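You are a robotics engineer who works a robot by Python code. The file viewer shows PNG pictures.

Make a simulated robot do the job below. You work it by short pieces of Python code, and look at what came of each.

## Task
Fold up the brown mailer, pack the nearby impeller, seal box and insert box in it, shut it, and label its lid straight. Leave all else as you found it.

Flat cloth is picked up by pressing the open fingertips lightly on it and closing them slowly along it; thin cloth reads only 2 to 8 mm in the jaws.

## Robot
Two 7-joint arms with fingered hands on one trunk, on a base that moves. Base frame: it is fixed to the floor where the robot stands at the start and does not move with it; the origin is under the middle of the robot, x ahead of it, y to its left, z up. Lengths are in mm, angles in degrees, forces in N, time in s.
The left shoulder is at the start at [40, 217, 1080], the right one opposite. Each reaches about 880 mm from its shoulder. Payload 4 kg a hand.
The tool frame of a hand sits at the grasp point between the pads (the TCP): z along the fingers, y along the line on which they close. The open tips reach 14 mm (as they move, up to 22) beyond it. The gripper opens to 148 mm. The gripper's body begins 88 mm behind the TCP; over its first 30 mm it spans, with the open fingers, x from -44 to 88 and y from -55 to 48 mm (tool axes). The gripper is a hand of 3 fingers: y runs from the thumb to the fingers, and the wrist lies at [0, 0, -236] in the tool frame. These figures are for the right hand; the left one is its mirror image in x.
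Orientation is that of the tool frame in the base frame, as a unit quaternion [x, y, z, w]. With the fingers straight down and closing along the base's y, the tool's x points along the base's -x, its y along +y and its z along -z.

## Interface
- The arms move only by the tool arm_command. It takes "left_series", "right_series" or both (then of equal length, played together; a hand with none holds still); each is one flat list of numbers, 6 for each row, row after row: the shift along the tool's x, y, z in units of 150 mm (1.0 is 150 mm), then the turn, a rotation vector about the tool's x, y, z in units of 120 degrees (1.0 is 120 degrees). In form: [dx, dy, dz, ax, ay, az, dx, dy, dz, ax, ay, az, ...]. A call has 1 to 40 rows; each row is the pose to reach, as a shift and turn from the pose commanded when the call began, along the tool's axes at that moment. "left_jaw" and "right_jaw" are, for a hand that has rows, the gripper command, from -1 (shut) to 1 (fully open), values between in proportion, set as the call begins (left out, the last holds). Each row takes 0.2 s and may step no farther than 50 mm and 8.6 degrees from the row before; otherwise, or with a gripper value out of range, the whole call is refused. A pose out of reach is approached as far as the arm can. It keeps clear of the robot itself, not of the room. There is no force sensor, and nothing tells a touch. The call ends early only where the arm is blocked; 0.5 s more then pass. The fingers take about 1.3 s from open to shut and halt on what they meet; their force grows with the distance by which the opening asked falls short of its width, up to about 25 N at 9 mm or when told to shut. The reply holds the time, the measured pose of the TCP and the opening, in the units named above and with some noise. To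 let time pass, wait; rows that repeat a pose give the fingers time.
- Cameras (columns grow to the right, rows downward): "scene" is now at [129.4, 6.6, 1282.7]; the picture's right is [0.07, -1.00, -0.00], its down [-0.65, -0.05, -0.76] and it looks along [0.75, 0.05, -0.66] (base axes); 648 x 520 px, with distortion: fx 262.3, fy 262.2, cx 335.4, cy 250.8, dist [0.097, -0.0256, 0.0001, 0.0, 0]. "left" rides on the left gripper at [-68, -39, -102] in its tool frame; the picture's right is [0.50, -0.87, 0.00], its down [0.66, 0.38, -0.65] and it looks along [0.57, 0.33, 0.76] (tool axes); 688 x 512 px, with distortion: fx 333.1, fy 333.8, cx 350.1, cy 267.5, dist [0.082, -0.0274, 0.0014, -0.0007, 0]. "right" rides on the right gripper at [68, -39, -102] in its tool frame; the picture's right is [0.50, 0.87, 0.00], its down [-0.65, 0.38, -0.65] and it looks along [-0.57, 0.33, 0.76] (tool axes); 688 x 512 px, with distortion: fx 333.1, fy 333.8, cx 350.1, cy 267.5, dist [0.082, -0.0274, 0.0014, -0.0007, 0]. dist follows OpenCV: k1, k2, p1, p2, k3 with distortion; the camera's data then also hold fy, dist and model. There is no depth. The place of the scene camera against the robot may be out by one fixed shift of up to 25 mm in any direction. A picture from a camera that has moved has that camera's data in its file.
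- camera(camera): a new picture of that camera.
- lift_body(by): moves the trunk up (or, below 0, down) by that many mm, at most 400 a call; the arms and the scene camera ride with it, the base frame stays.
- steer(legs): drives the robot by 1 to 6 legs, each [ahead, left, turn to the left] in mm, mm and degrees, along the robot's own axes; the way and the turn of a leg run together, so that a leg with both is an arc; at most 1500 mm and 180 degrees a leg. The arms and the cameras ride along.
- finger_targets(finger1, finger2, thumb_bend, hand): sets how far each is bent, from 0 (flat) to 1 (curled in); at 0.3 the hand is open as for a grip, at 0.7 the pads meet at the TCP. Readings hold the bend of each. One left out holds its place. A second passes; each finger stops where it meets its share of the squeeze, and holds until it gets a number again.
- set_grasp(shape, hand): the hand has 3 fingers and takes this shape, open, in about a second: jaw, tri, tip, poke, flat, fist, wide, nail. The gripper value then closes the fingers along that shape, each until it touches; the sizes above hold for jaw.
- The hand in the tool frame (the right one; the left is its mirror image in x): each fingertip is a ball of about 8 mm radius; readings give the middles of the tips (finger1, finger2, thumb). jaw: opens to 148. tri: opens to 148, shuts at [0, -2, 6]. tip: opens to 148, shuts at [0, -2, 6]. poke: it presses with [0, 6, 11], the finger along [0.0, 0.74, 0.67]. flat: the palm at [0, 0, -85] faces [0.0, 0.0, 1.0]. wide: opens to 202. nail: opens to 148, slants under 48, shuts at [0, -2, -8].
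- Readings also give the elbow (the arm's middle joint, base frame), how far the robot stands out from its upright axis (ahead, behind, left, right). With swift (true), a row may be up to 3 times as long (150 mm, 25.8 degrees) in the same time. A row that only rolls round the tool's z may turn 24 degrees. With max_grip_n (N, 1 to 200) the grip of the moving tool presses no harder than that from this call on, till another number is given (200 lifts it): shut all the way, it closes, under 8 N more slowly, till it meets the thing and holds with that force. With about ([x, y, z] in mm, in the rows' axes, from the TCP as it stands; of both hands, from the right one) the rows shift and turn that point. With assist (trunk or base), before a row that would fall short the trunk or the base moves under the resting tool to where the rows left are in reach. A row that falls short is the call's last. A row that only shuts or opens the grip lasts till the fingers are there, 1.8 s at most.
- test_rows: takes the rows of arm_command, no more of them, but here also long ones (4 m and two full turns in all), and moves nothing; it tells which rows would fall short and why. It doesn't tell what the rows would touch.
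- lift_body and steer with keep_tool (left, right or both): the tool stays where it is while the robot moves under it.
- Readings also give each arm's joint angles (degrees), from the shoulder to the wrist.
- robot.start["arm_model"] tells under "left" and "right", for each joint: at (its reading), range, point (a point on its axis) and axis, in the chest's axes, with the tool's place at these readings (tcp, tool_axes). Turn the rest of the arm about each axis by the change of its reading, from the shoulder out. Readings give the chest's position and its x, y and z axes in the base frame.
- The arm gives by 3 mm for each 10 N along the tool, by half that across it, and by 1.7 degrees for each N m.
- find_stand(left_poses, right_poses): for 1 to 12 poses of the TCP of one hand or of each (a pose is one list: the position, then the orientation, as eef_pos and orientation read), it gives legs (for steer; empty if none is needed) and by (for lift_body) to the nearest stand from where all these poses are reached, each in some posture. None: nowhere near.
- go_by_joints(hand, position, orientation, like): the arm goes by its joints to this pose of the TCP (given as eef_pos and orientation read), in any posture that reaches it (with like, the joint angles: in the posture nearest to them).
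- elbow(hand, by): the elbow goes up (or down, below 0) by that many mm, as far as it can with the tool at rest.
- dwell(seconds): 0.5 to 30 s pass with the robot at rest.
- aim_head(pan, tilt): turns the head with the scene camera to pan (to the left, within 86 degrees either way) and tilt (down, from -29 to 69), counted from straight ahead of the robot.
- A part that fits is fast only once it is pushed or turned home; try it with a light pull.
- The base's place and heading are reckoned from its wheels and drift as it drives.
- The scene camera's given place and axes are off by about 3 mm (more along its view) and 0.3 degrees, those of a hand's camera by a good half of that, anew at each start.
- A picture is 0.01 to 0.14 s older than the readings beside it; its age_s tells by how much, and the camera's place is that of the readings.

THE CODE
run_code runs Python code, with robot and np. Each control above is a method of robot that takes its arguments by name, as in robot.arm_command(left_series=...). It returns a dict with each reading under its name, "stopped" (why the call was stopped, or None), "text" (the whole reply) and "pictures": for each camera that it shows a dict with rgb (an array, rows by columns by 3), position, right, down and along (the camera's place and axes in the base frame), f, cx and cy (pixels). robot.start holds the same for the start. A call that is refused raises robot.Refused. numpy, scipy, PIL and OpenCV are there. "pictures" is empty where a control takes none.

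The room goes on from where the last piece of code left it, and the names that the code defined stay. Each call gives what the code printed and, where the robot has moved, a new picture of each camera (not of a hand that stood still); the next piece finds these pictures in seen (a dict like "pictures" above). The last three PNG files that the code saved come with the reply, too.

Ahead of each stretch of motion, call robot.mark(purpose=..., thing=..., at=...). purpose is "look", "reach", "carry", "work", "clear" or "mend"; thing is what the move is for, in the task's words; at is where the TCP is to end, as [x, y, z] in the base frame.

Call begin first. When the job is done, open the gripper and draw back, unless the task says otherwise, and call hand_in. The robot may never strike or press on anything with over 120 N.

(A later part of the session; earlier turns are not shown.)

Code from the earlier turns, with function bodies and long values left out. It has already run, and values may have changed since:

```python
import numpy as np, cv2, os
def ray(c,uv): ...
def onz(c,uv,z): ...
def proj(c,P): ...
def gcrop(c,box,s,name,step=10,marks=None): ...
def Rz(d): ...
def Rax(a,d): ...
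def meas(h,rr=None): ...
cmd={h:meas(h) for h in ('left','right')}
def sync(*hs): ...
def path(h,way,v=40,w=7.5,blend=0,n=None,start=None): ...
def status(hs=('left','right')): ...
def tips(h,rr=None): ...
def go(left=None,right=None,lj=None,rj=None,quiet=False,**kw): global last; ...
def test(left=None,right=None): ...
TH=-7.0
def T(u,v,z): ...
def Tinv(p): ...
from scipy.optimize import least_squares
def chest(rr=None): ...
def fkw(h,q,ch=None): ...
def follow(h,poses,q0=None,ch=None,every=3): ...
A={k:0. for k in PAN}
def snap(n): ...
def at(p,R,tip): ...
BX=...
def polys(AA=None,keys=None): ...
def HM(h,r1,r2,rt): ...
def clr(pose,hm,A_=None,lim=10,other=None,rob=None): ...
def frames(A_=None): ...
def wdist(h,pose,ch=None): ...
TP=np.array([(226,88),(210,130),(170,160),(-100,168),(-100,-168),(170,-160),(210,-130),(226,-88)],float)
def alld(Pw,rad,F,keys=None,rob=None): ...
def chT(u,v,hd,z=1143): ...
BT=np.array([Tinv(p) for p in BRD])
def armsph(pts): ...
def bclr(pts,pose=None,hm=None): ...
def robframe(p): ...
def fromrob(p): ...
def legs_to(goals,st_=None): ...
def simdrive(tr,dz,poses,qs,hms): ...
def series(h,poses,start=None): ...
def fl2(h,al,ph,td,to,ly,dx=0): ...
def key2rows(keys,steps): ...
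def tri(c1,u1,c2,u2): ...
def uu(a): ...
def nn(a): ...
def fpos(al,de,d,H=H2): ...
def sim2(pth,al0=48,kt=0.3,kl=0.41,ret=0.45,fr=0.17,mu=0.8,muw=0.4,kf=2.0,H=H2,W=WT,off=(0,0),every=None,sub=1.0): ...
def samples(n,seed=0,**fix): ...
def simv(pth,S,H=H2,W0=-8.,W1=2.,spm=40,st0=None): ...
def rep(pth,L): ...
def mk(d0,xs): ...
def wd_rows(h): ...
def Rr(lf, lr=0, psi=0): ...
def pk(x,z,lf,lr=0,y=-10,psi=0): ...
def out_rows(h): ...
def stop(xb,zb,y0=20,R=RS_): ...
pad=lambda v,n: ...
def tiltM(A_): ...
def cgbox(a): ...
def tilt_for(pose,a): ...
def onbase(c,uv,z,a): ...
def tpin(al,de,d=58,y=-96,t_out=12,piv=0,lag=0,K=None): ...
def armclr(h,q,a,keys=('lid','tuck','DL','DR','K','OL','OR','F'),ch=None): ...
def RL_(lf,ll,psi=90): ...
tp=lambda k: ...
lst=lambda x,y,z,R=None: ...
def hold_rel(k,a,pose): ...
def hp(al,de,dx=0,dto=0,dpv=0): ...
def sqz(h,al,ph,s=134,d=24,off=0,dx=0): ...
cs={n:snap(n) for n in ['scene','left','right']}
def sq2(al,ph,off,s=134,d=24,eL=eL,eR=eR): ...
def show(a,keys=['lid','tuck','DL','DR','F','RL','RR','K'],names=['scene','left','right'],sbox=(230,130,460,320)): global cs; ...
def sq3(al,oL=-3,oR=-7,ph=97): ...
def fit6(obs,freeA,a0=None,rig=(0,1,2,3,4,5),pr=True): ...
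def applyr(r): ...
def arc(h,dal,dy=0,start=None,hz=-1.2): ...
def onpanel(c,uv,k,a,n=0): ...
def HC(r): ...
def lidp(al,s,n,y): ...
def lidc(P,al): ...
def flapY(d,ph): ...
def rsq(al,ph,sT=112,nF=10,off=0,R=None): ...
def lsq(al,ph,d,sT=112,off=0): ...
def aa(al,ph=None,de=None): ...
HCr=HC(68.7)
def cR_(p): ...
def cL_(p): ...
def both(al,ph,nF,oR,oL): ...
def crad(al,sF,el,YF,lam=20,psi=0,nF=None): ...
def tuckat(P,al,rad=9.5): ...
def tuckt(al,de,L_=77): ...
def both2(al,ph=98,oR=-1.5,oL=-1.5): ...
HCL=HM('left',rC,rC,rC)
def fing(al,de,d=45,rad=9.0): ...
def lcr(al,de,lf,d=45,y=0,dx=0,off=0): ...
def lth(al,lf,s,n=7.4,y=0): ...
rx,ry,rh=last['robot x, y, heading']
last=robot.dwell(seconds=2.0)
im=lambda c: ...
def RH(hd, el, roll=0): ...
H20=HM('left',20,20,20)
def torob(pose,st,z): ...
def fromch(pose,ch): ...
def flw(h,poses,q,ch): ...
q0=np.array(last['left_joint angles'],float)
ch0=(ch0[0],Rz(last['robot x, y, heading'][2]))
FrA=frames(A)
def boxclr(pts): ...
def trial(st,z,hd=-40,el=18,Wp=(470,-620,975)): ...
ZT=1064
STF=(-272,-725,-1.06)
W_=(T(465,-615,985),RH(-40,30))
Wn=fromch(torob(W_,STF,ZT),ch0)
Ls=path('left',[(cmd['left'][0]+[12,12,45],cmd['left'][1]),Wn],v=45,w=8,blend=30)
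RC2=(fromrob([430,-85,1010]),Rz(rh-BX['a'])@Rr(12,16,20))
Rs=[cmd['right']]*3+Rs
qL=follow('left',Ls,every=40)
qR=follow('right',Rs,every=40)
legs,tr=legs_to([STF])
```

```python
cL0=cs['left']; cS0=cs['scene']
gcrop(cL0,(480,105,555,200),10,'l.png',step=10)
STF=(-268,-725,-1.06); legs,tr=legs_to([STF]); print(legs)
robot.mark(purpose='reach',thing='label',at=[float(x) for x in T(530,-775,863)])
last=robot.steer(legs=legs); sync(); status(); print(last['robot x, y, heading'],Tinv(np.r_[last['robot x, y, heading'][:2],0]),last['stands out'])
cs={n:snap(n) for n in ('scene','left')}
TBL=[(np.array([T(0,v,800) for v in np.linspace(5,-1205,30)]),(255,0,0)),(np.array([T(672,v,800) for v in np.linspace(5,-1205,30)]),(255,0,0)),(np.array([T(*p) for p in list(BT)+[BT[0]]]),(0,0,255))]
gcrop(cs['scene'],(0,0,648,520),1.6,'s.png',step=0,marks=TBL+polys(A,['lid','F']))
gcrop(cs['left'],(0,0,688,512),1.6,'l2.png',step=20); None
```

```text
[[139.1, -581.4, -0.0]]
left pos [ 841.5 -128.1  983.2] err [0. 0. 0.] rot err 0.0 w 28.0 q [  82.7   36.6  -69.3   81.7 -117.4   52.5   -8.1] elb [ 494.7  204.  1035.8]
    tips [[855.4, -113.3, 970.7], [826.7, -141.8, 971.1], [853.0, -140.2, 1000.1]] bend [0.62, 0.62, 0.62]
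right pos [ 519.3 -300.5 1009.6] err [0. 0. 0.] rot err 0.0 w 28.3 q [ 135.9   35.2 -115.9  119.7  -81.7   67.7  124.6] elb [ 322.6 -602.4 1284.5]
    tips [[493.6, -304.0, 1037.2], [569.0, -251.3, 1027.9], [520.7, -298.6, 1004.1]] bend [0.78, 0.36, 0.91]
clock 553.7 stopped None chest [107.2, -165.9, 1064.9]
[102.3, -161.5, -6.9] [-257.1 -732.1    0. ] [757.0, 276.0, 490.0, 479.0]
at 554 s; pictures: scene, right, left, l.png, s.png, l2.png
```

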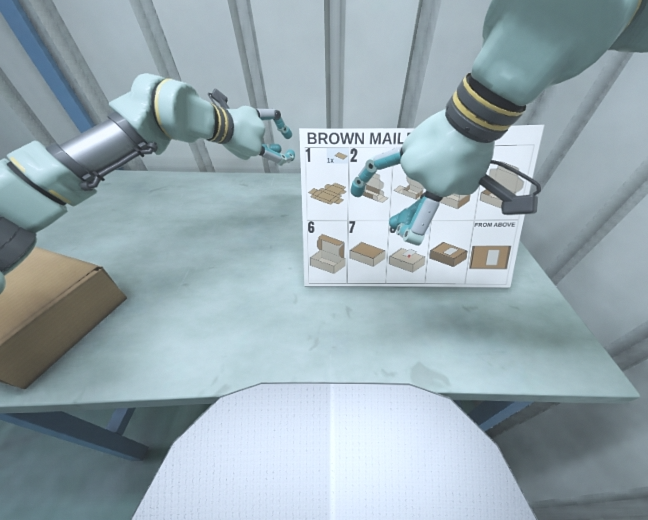

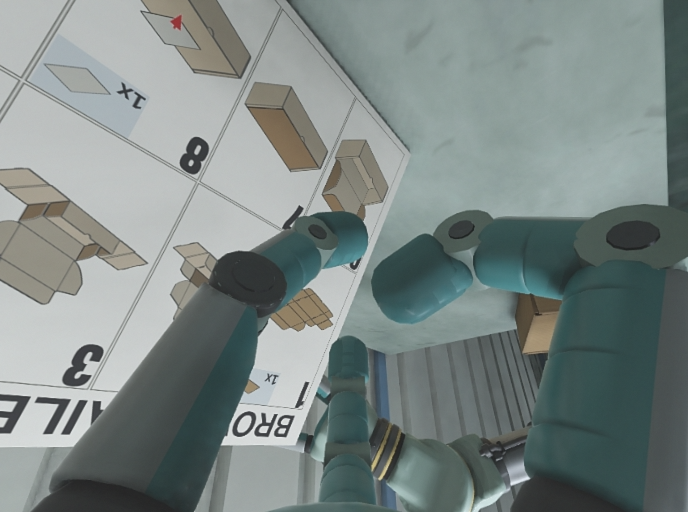

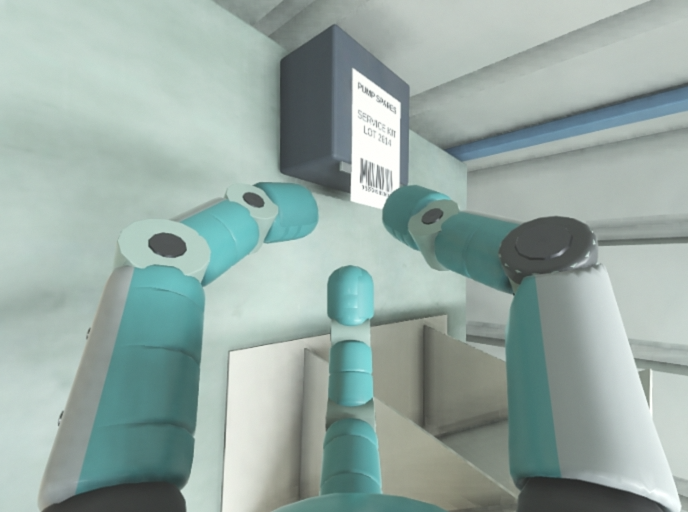

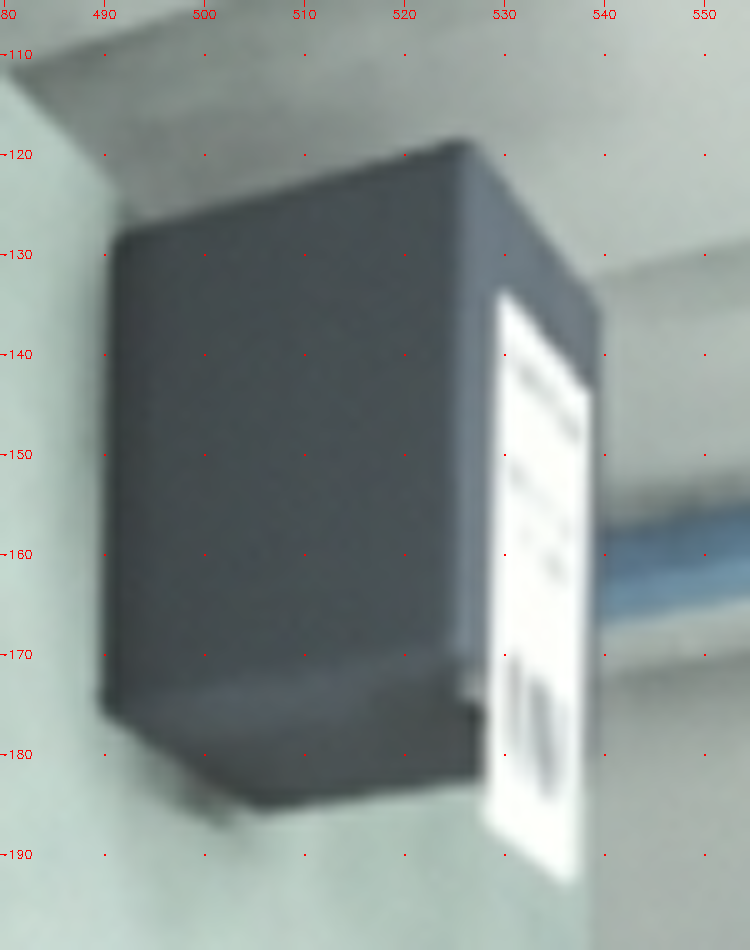

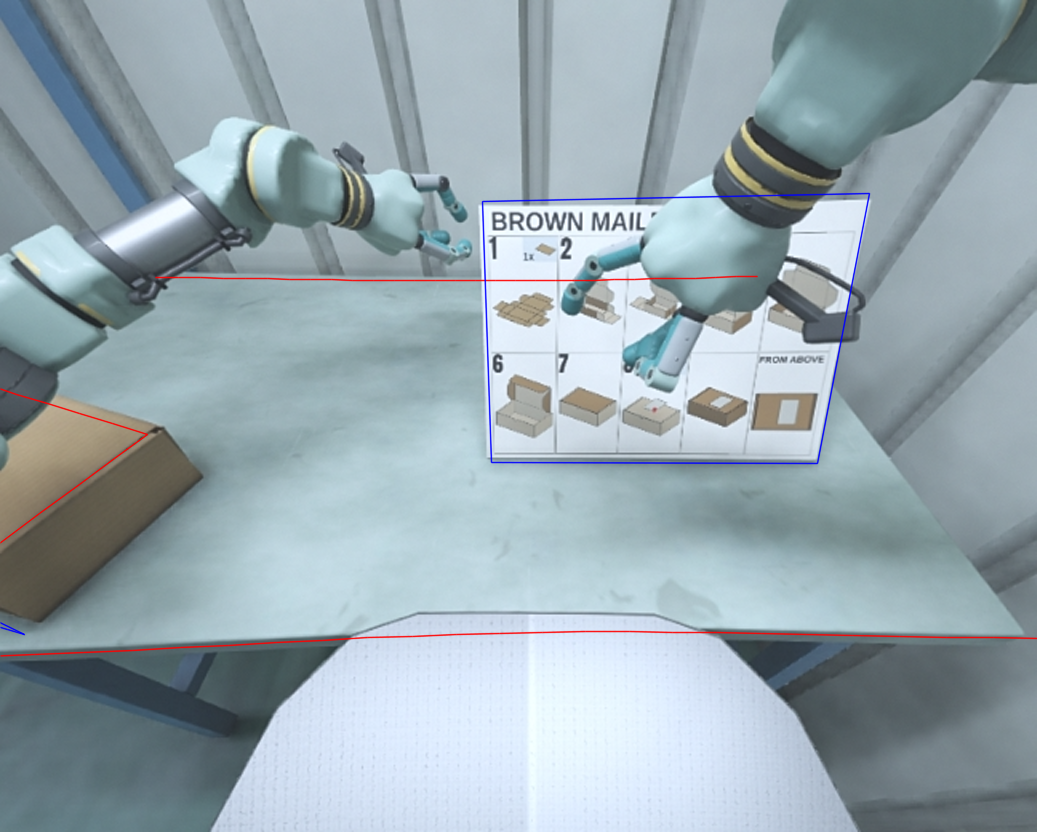

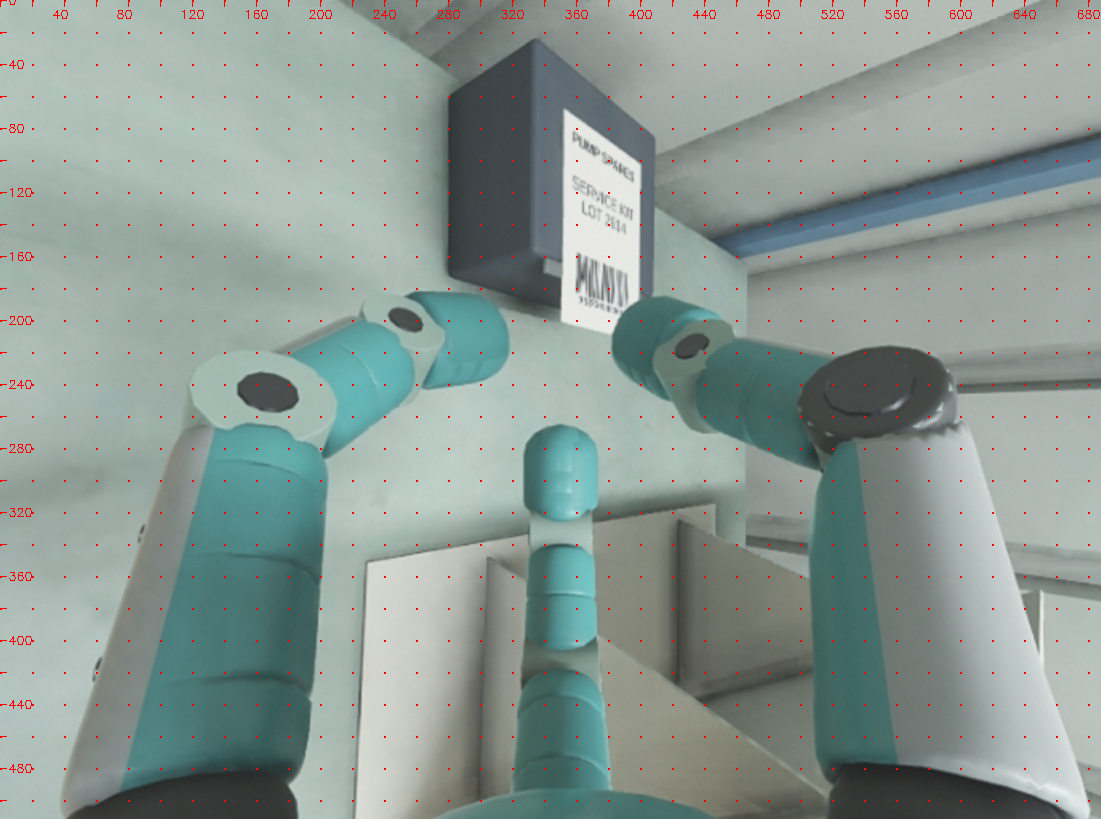

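```python
def avg(n,k=5):
    ims=[snap(n) for _ in range(k)]; c=dict(ims[0]); c['rgb']=np.mean([x['rgb'] for x in ims],0).astype(np.uint8); return c
cL1=avg('left'); cS1=avg('scene',8)
gcrop(cL1,(270,15,420,220),5,'l.png',step=10)
gcrop(cS1,(385,215,520,292),8,'s.png',step=10); None
```

```text
at 554 s; pictures: l.png, s.png
```

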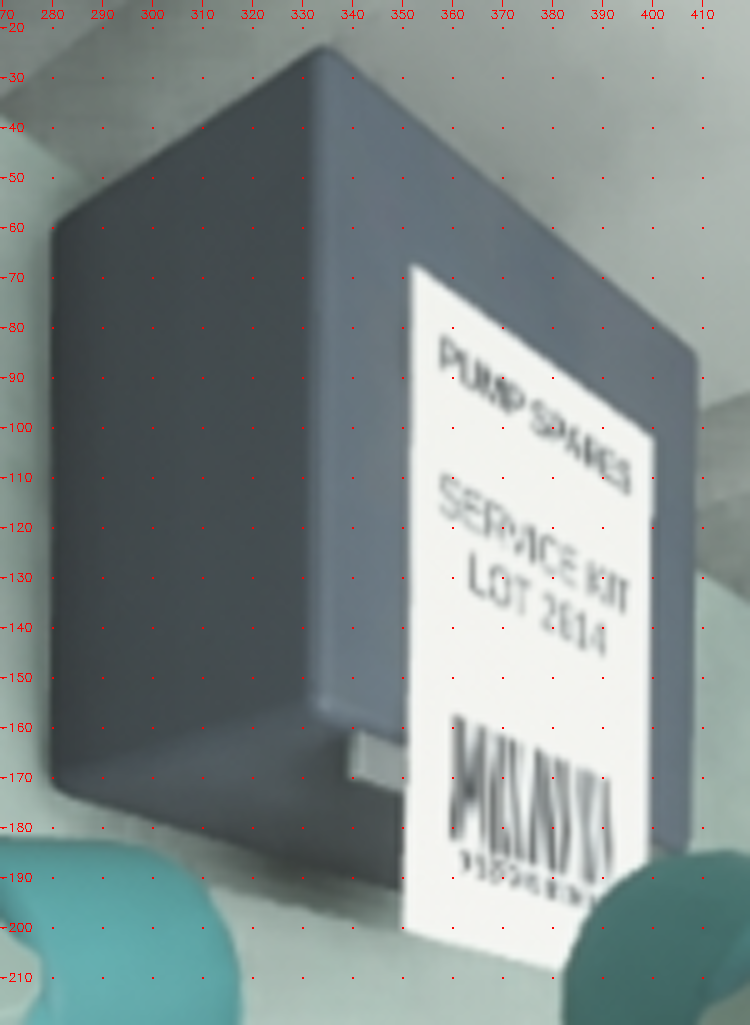

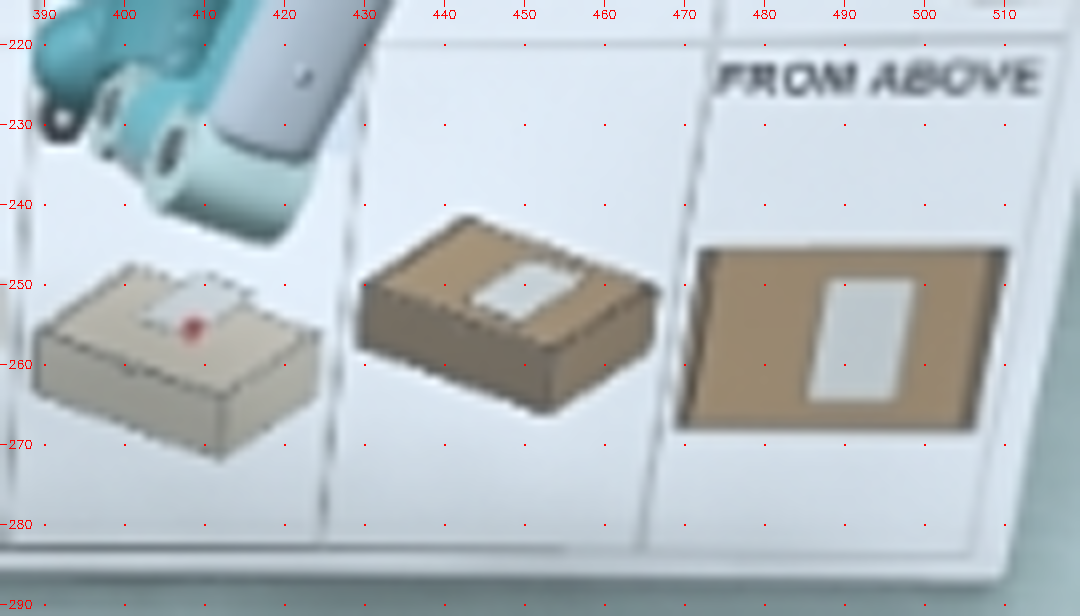

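```python
# label place from board
src=np.float32([[471.8,245.3],[510.6,245.2],[506.2,268.5],[468.8,268.3]]); dst=np.float32([[175,131],[175,-131],[-3,-131],[-3,131]])
und=lambda P:np.float32([ (lambda d:(d@cS1['right']/(d@cS1['along']),d@cS1['down']/(d@cS1['along'])))(ray(cS1,p)[1]) for p in P])
M=cv2.getPerspectiveTransform(und(src)*100,dst); L4=cv2.perspectiveTransform(und([[487.8,249.4],[498.8,249.4],[496.4,264.7],[485.5,264.6]])[None]*100,M)[0]; print(np.round(L4,1),L4.mean(0))
# dispenser
def dres(v,pr=False):
    u0,v0,a,L_,W2,Hh_,lu,lv,ll,lw=v; Q=Rz(TH+a); O=T(u0,v0,800); P=lambda x,y,z:O+Q@np.array([x,y,z])
    ob=[((279.7,59),P(L_,0,0)),((279,173),P(0,0,0)),((333.5,22),P(L_,0,Hh_)),((332,157),P(0,0,Hh_)),((409.5,85),P(L_,-W2,Hh_)),((407.5,187),P(0,-W2,Hh_)),
        ((351.8,66.8),P(lu+ll,lv,Hh_+.7)),((400.5,102),P(lu+ll,lv-lw,Hh_+.7)),((350,200.8),P(lu,lv,Hh_+.7))]
    o=[]
    for uv,X in ob: o+=list(proj(cL1,[X])[0]-uv)
    def ln(uv,X,Y):
        a_,b_=proj(cL1,[X,Y]); n=np.array([-(b_-a_)[1],(b_-a_)[0]]); return (uv-a_)@n/np.linalg.norm(n)
    o+=[ln(np.array([381,208.2]),P(lu,lv,Hh_+.7),P(lu,lv-lw,Hh_+.7)),ln(np.array([399.3,183]),P(lu+30,lv-lw,Hh_+.7),P(lu+50,lv-lw,Hh_+.7)),ln(np.array([348,192]),P(0,-50,0),P(0,-W2,0))]
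    if pr: print(np.round(o,1)); return P
    return np.array(o)
s_=least_squares(dres,[555,-735,0,110,120,62,-30,-20,120,80]); print(np.round(s_.x,1)); PD=dres(s_.x,True); DV=s_.x
for uv in ((339.3,170.3),(340,161)): print('lip',(onz(cL1,uv,800+DV[5]-1)-PD(0,0,0))@Rz(TH+DV[2]))
for uv in ((229,351),(222,508),(304,348),(446,314)): print('base plate',np.round(Tinv(onz(cL1,uv,803))))
print('board corners (scene)',[np.round(Tinv(onz(cS1,uv,800))) for uv in ((304.5,286.5),(510,287))],[np.round(Tinv(onz(cS1,uv,1070))) for uv in ((299.5,128),(543,124.5))])
```

```text
[[144.   17.5]
 [143.9 -57.1]
 [ 26.5 -58.7]
 [ 27.   17. ]] [ 85.4 -20.3]
[ 562.8 -729.4    0.3  109.7  120.2   72.6  -32.5  -22.8  117.    79.2]
[-0.2 -0.6  0.2 -0.  -0.   0.2  0.3  0.2 -0.1  0.5  0.1 -0.9 -0.  -0.2  0.   0.2  0.2 -0.2 -0.3  0.2 -0.7]
lip [-8.4 -9.9 71.6]
lip [ -0.2 -10.6  71.6]
base plate [ 398. -679.  803.]
base plate [ 272. -679.  803.]
base plate [ 387. -763.  803.]
base plate [  395. -1098.   803.]
board corners (scene) [array([ 207., -678.,  800.]), array([  203., -1105.,   800.])] [array([ 351., -683., 1070.]), array([  340., -1095.,  1070.])]
at 554 s; pictures: none, as the robot has not moved
```

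```python
BT=np.array([[206,-678,800],[202,-1103,800],[352,-1103,1070],[355,-680,1070.]]); 
EL=17; HD=-40; H23=HM('left',23,23,23); TC6=np.array([0,0,6.])
def lab(dx=0,dy=0,dz=0,el=EL,hd=HD,above=3.0):   # pinch pose relative to the dispenser
    return at(PD(DV[6]+11.5+dx,DV[7]-21+dy,DV[5]+0.5-above+dz),RH(hd+DV[2],el),TC6)
PG=lab(-32,22,0)
Ls=path('left',[lab(-52,62,28,el=21),PG],v=35,blend=25); print(len(Ls))
P2=path('left',[lab()],v=10,start=PG)
o=flw('left',Ls+P2,np.array(last['left_joint angles'],float),chest())
for p,(q,e,pts) in zip(Ls+P2,o): print(np.round(Tinv(p[0])),np.round(q),'e %.0f'%e,'board',bclr(pts,p,H23),'box %.0f'%boxclr(pts),'elb',np.round(Tinv(pts[3])))
t=test(left=Ls+P2)
```

```text
5
[ 478. -649.  959.] [  79.   34.  -69.   81. -121.   47.   -4.] e 0 board (104, 69) box 59 elb [ 104. -343. 1013.]
[ 481. -673.  935.] [  75.   32.  -69.   81. -127.   42.    1.] e 0 board (81, 65) box 42 elb [ 106. -357.  990.]
[ 484. -697.  911.] [  71.   29.  -68.   80. -132.   37.    4.] e 0 board (59, 59) box 30 elb [ 108. -375.  966.]
[ 493. -722.  890.] [  68.   24.  -67.   76. -135.   32.    6.] e 0 board (38, 49) box 31 elb [ 111. -399.  945.]
[ 506. -748.  872.] [  65.   19.  -66.   69. -135.   26.    5.] e 0 board (24, 32) box 47 elb [ 115. -429.  930.]
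[ 514. -753.  872.] [  67.   18.  -67.   66. -132.   25.    3.] e 0 board (23, 31) box 56 elb [ 119. -438.  935.]
[ 522. -759.  872.] [  68.   16.  -68.   62. -128.   23.    1.] e 0 board (23, 30) box 66 elb [ 124. -448.  941.]
[ 530. -764.  872.] [  69.   15.  -70.   58. -123.   21.   -2.] e 0 board (24, 30) box 71 elb [ 128. -459.  947.]
[ 538. -770.  872.] [  70.   13.  -71.   54. -117.   20.   -6.] e 0 board (26, 31) box 76 elb [ 132. -471.  953.]
every row is in reach
left fingertips at the last pose, as now bent (base frame): [[905.0, -268.0, 861.0], [877.0, -296.0, 861.0], [898.0, -289.0, 894.0]]
at 554 s; pictures: scene
```

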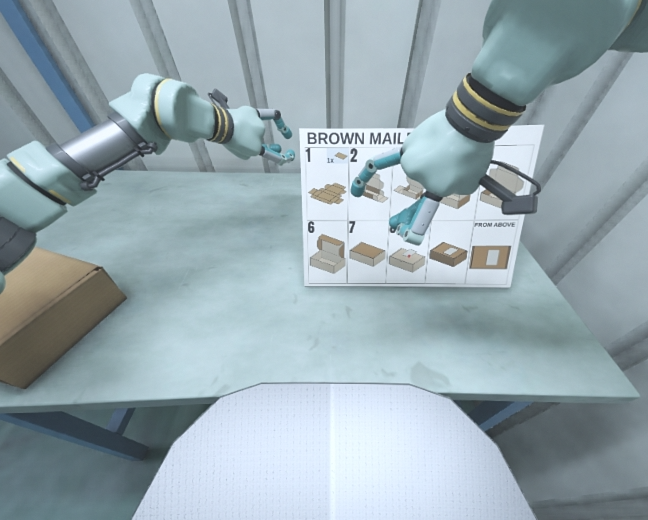

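```python
robot.mark(purpose='reach',thing='label',at=[float(x) for x in lab()[0]])
go(left=Ls)
cL2=avg('left'); 
LB_=lambda: [(np.array([PD(DV[6]+x,DV[7]-y,DV[5]+.7) for x,y in ((0,0),(DV[8]/2,0),(DV[8],0),(DV[8],DV[9]),(DV[8]/2,DV[9]),(0,DV[9]),(0,DV[9]/2),(0,0))]),(255,0,0)),(np.array([PD(0,0,0),PD(0,0,DV[5]),PD(0,-DV[4],DV[5])]),(0,255,0)),(np.array([PD(0,0,DV[5]),PD(DV[3],0,DV[5])]),(0,255,0))]
gcrop(cL2,(0,0,688,512),1.6,'l2.png',step=0,marks=LB_())
gcrop(cL2,(220,0,520,330),3.2,'l.png',step=10)
print('board',bclr(fkw('left',last['left_joint angles'])[2]),'box',boxclr(fkw('left',last['left_joint angles'])[2]))
```

```text
left pos [ 860.7 -254.7  874.9] err [ 1.2 -1.3  3.1] rot err 0.2 w 28.0 q [  65.2   19.7  -64.4   70.4 -136.3   27.8    4.6] elb [498.8 104.9 930.3]
    tips [[876.7, -242.0, 862.7], [847.8, -270.2, 862.8], [869.1, -263.9, 895.1]] bend [0.62, 0.62, 0.62]
clock 556.0 stopped None chest [107.1, -166.0, 1064.9]
board 22 box 45.75558276209321
at 556 s; pictures: scene, left, l2.png, l.png
```

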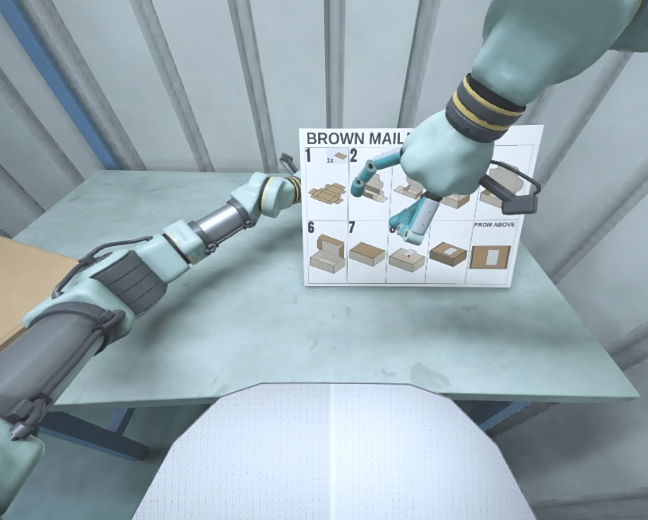

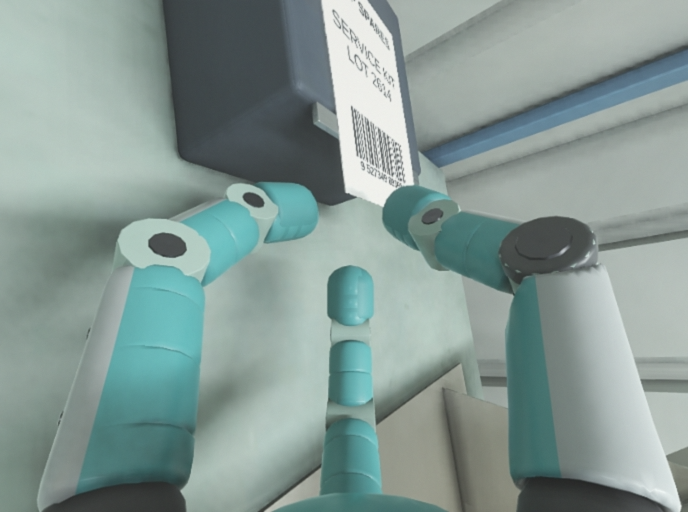

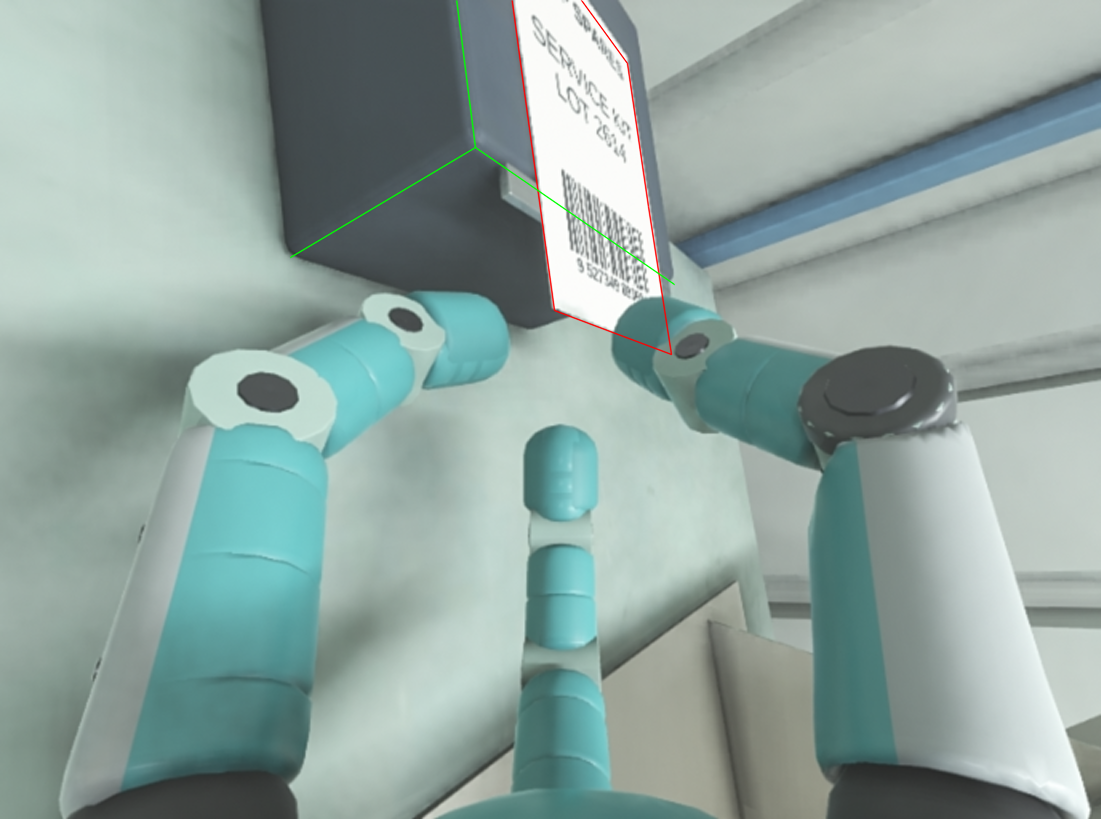

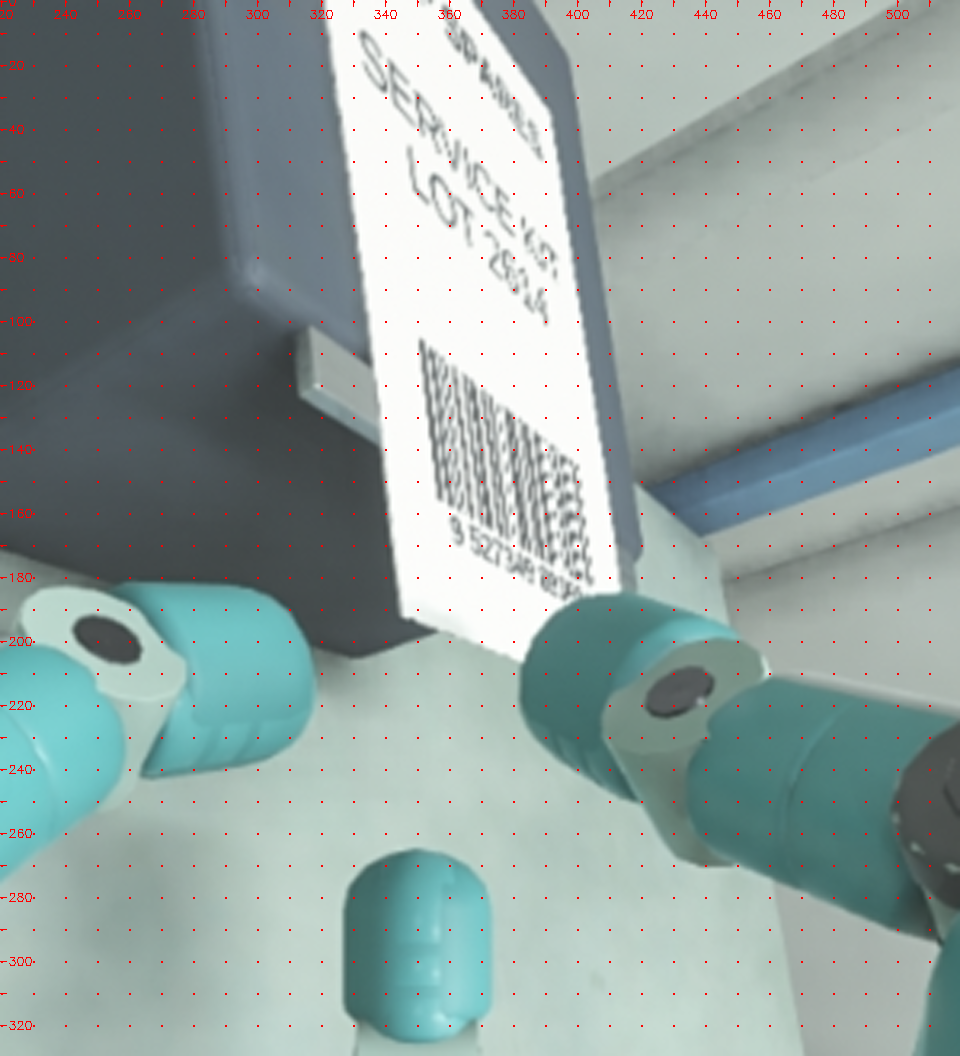

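```python
def dres2(v,pr=False):
    u0,v0,a,L_,W2,Hh_,lu,lv,ll,lw,z0=v; Q=Rz(TH+a); O=T(u0,v0,800); P=lambda x,y,z:O+Q@np.array([x,y,z])
    zl=Hh_+.7
    ob=[(cL1,(279.7,59),P(L_,0,z0)),(cL1,(279,173),P(0,0,z0)),(cL1,(333.5,22),P(L_,0,Hh_)),(cL1,(332,157),P(0,0,Hh_)),(cL1,(409.5,85),P(L_,-W2,Hh_)),
        (cL1,(351.8,66.8),P(lu+ll,lv,zl)),(cL1,(400.5,102),P(lu+ll,lv-lw,zl)),(cL1,(350,200.8),P(lu,lv,zl)),
        (cL2,(344.7,192),P(lu,lv,zl)),(cL2,(391.8,35.5),P(lu+ll,lv-lw,zl)),(cL2,(294,89),P(0,0,Hh_)),(cL2,(179,157),P(0,0,z0)),(cL2,(329,206),P(0,-W2,z0))]
    o=[]
    for c,uv,X in ob: o+=list(proj(c,[X])[0]-uv)
    def ln(c,uv,X,Y):
        a_,b_=proj(c,[X,Y]); n=np.array([-(b_-a_)[1],(b_-a_)[0]]); return (np.array(uv)-a_)@n/np.linalg.norm(n)
    o+=[ln(cL1,[381,208.2],P(lu,lv,zl),P(lu,lv-lw,zl)),ln(cL1,[399.3,183],P(lu+30,lv-lw,zl),P(lu+50,lv-lw,zl)),ln(cL2,[381,205.8],P(lu,lv,zl),P(lu,lv-lw/2,zl)),ln(cL2,[413.3,183],P(lu+15,lv-lw,zl),P(lu+35,lv-lw,zl)),ln(cL2,[321.3,2],P(lu+70,lv,zl),P(lu+100,lv,zl))]
    if pr: print(np.round(o,1)); return P
    return np.array(o)
s_=least_squares(dres2,np.r_[DV,0]); print(np.round(s_.x,1)); PD=dres2(s_.x,True); DV=s_.x[:10]
toD=lambda P:(np.asarray(P)-PD(0,0,0))@Rz(TH+DV[2])
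print('tips',np.round(toD(tips('left')),1))
gcrop(cL2,(230,160,470,340),4.4,'l.png',step=10,marks=[([t],(255,0,0)) for t in tips('left')]); print(proj(cL2,tips('left')))
print('lip',toD(onz(cL2,(316.5,121.5),800+DV[5]-0.5)))
```

```text
[ 562.4 -727.2   -0.1  108.4  115.7   73.9  -32.1  -23.2  116.9   77.5    2.1]
[-0.2 -0.5 -0.4 -0.5 -0.2  0.4 -0.5 -0.4 -2.  -0.   0.2 -1.  -0.5 -0.4 -0.2 -0.6  1.  -0.1 -0.1  1.1  0.9 -1.1  0.   1.5  1.2  0.3 -0.4  0.9 -0.1
  0.2  0.5]
tips [[-40.9  -7.6  62.7]
 [-66.8 -38.7  62.8]
 [-46.2 -30.2  95.1]]
[[299.5 214.4]
 [353.2 282.1]
 [405.2 215.7]]
lip [ -7.3 -11.   73.4]
at 556 s; pictures: l.png
```

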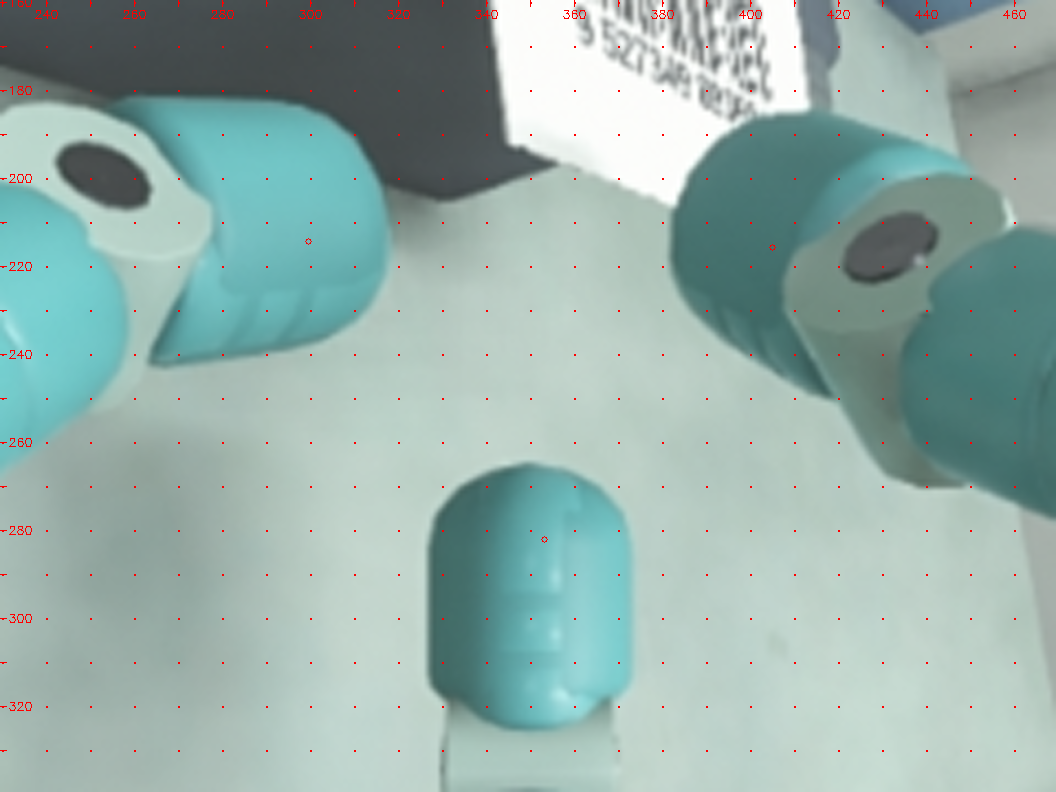

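```python
pm,Rm=meas('left'); ax=toD(pm+Rm@TC6); print(ax)
dD=lambda x,y,z:Rz(TH+DV[2])@np.array([x,y,z],float)
tgt=np.array([-21.8,-44,73.2]); d=tgt-ax; p0=cmd['left']
Ls=[(p0[0]+dD(*(d*f)),p0[1]) for f in (0.35,0.65,0.87,1)]
robot.mark(purpose='reach',thing='label',at=[float(x) for x in Ls[-1][0]])
go(left=Ls); print('tips',np.round(toD(tips('left')),1))
cL3=avg('left',3); gcrop(cL3,(170,0,570,380),2.6,'l.png',step=0,marks=LB_()); None
```

```text
[-51.1 -25.6  73.1]
left pos [ 887.3 -276.3  873. ] err [ 0.5 -1.6  1.1] rot err 0.2 w 28.0 q [  69.    13.9  -68.    57.8 -122.9   22.3   -4.5] elb [511.6  69.6 945.4]
    tips [[903.3, -263.6, 860.8], [874.4, -291.8, 860.9], [895.7, -285.5, 893.2]] bend [0.62, 0.62, 0.62]
clock 558.0 stopped None chest [107.2, -166.1, 1064.9]
tips [[-12.3 -26.4  60.8]
 [-38.1 -57.4  60.9]
 [-17.6 -49.   93.2]]
at 558 s; pictures: scene, left, l.png
```

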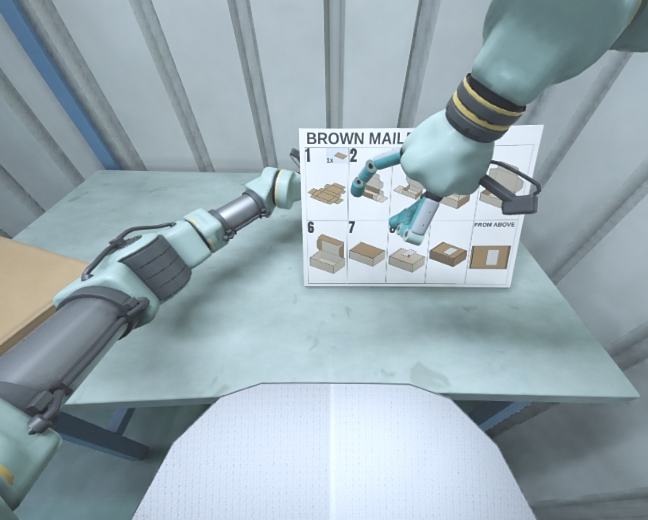

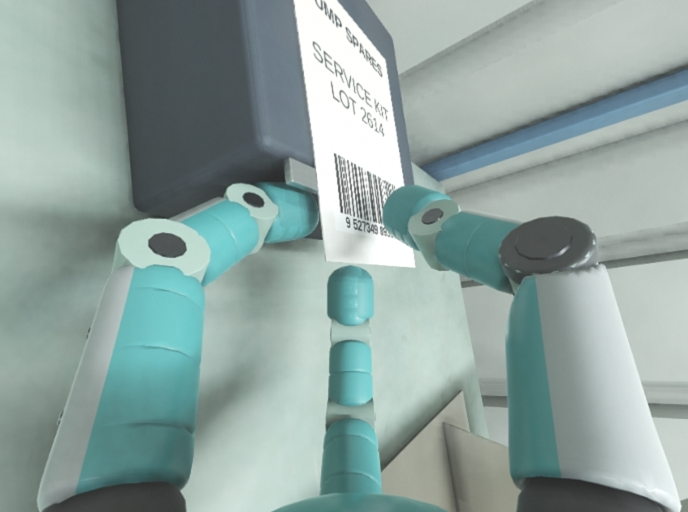

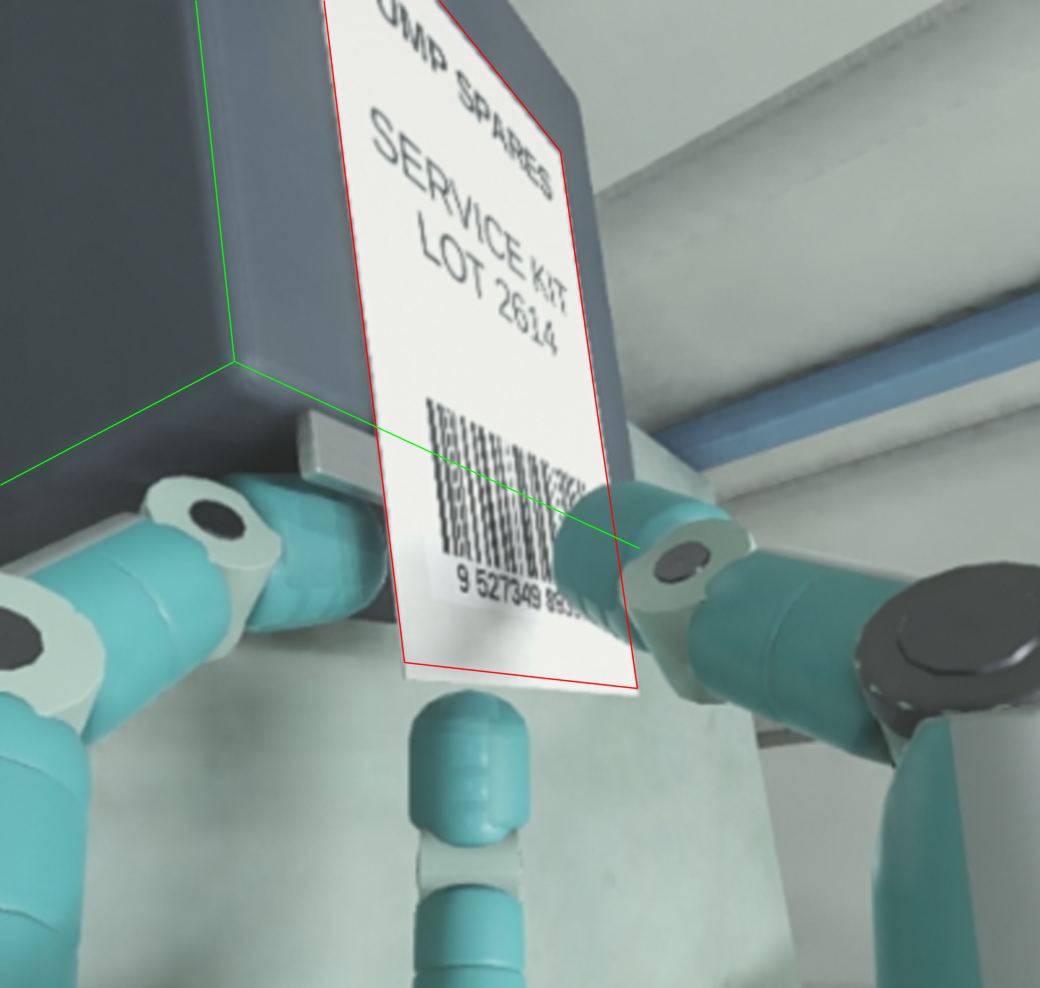

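```python
p0=cmd['left']; P_=(p0[0]+dD(0.5,0,1.7),p0[1])
go(left=[P_,P_,P_],lj=-1,max_grip_n=12); print('tips',np.round(toD(tips('left')),1),last['left_fingertips'])
cL3=avg('left',3); gcrop(cL3,(170,0,570,380),2.6,'l.png',step=0,marks=LB_()); None
```

```text
left pos [ 888.  -276.6  875.3] err [ 0.7 -1.8  1.7] rot err 0.3 w 0.3 q [  69.3   13.9  -68.1   57.8 -122.8   22.4   -4.6] elb [512.1  66.6 947.1]
    tips [[896.6, -274.6, 869.1], [885.3, -285.2, 867.6], [895.0, -283.7, 883.3]] bend [0.7, 0.69, 0.7]
clock 559.1 stopped None chest [107.1, -166.1, 1064.9]
tips [[-17.8 -38.1  69.1]
 [-28.  -49.8  67.6]
 [-18.5 -47.2  83.3]] [[-7.5, 4.6, 6.2], [8.0, 6.1, 6.3], [-0.1, -10.5, 7.2]]
at 559 s; pictures: scene, left, l.png
```

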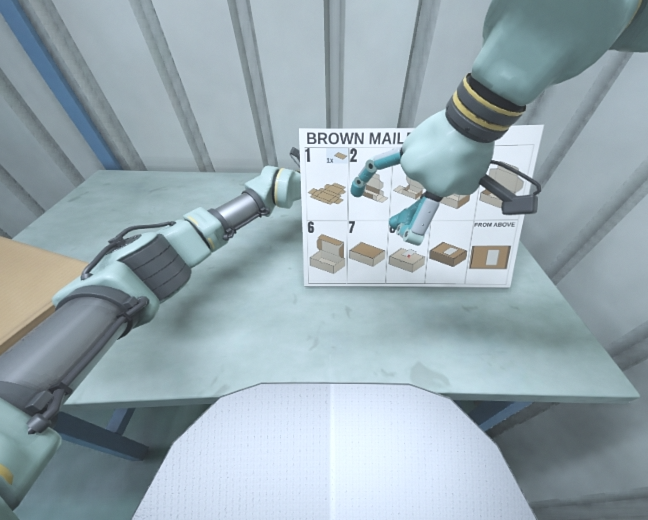

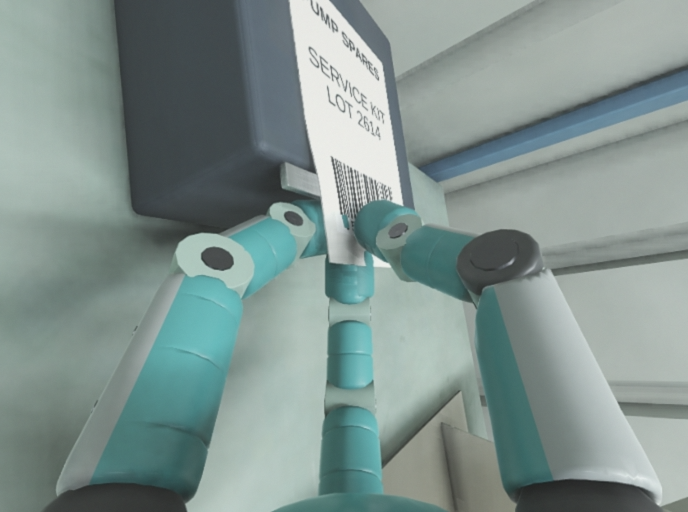

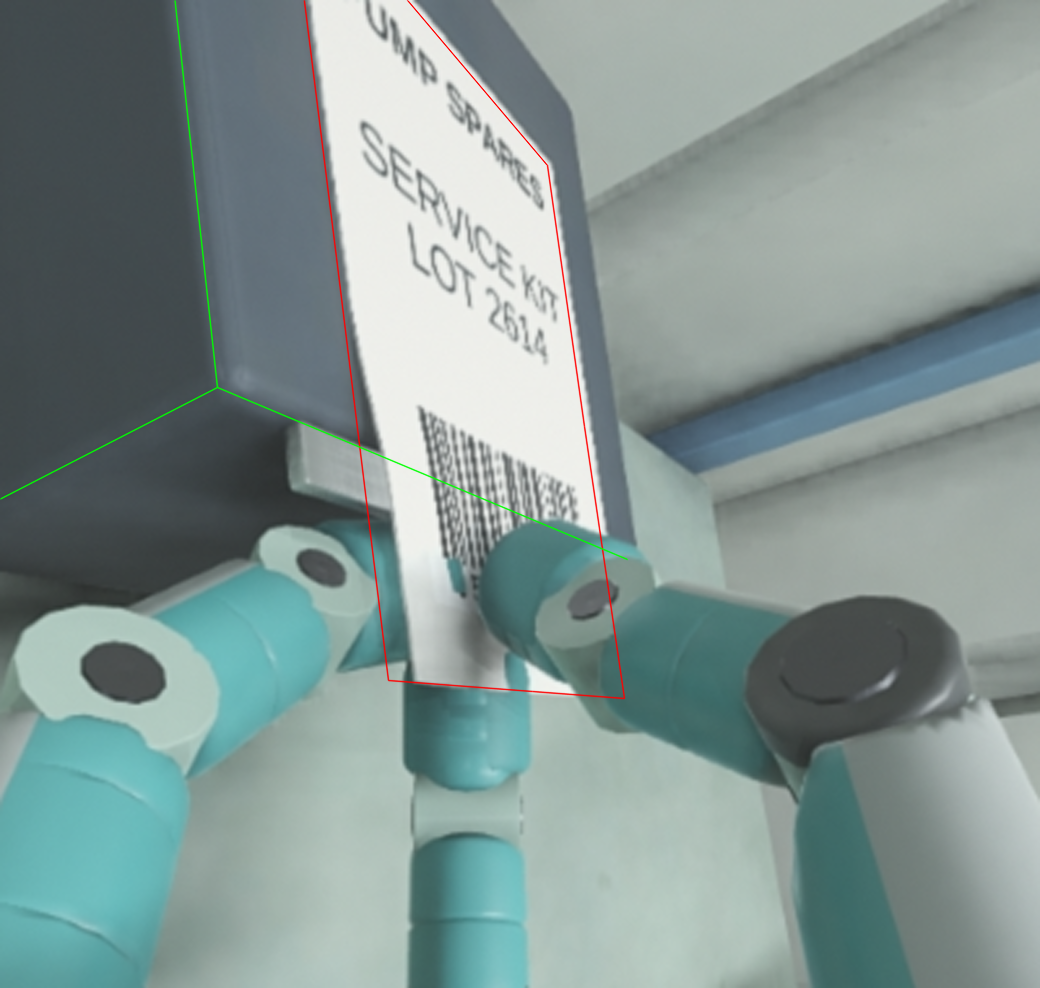

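```python
PK0=cmd['left']
Ls=[(PK0[0]+dD(x,0,z),PK0[1]) for x,z in ((0.3,5),(2,12),(5,22))]
robot.mark(purpose='work',thing='label',at=[float(x) for x in Ls[-1][0]])
go(left=Ls); print('tips',np.round(toD(tips('left')),1),last['left_fingertips'])
cL3=avg('left',3); gcrop(cL3,(130,0,530,380),2.6,'l.png',step=0,marks=LB_()); None
```

```text
left pos [ 892.7 -277.8  897. ] err [ 0.4 -2.5  1.4] rot err 0.1 w 1.7 q [  71.6   13.8  -68.1   57.6 -121.7   24.4   -5.1] elb [517.4  60.5 962. ]
    tips [[899.2, -277.5, 893.5], [891.3, -284.7, 892.8], [897.8, -283.0, 903.1]] bend [0.71, 0.71, 0.69]
clock 560.4 stopped None chest [107.3, -166.1, 1064.9]
tips [[-14.9 -40.6  93.5]
 [-22.  -48.6  92.8]
 [-15.7 -46.3 103.1]] [[-4.9, 2.1, 5.2], [5.8, 2.9, 5.0], [0.0, -8.0, 5.2]]
at 560 s; pictures: scene, left, l.png
```

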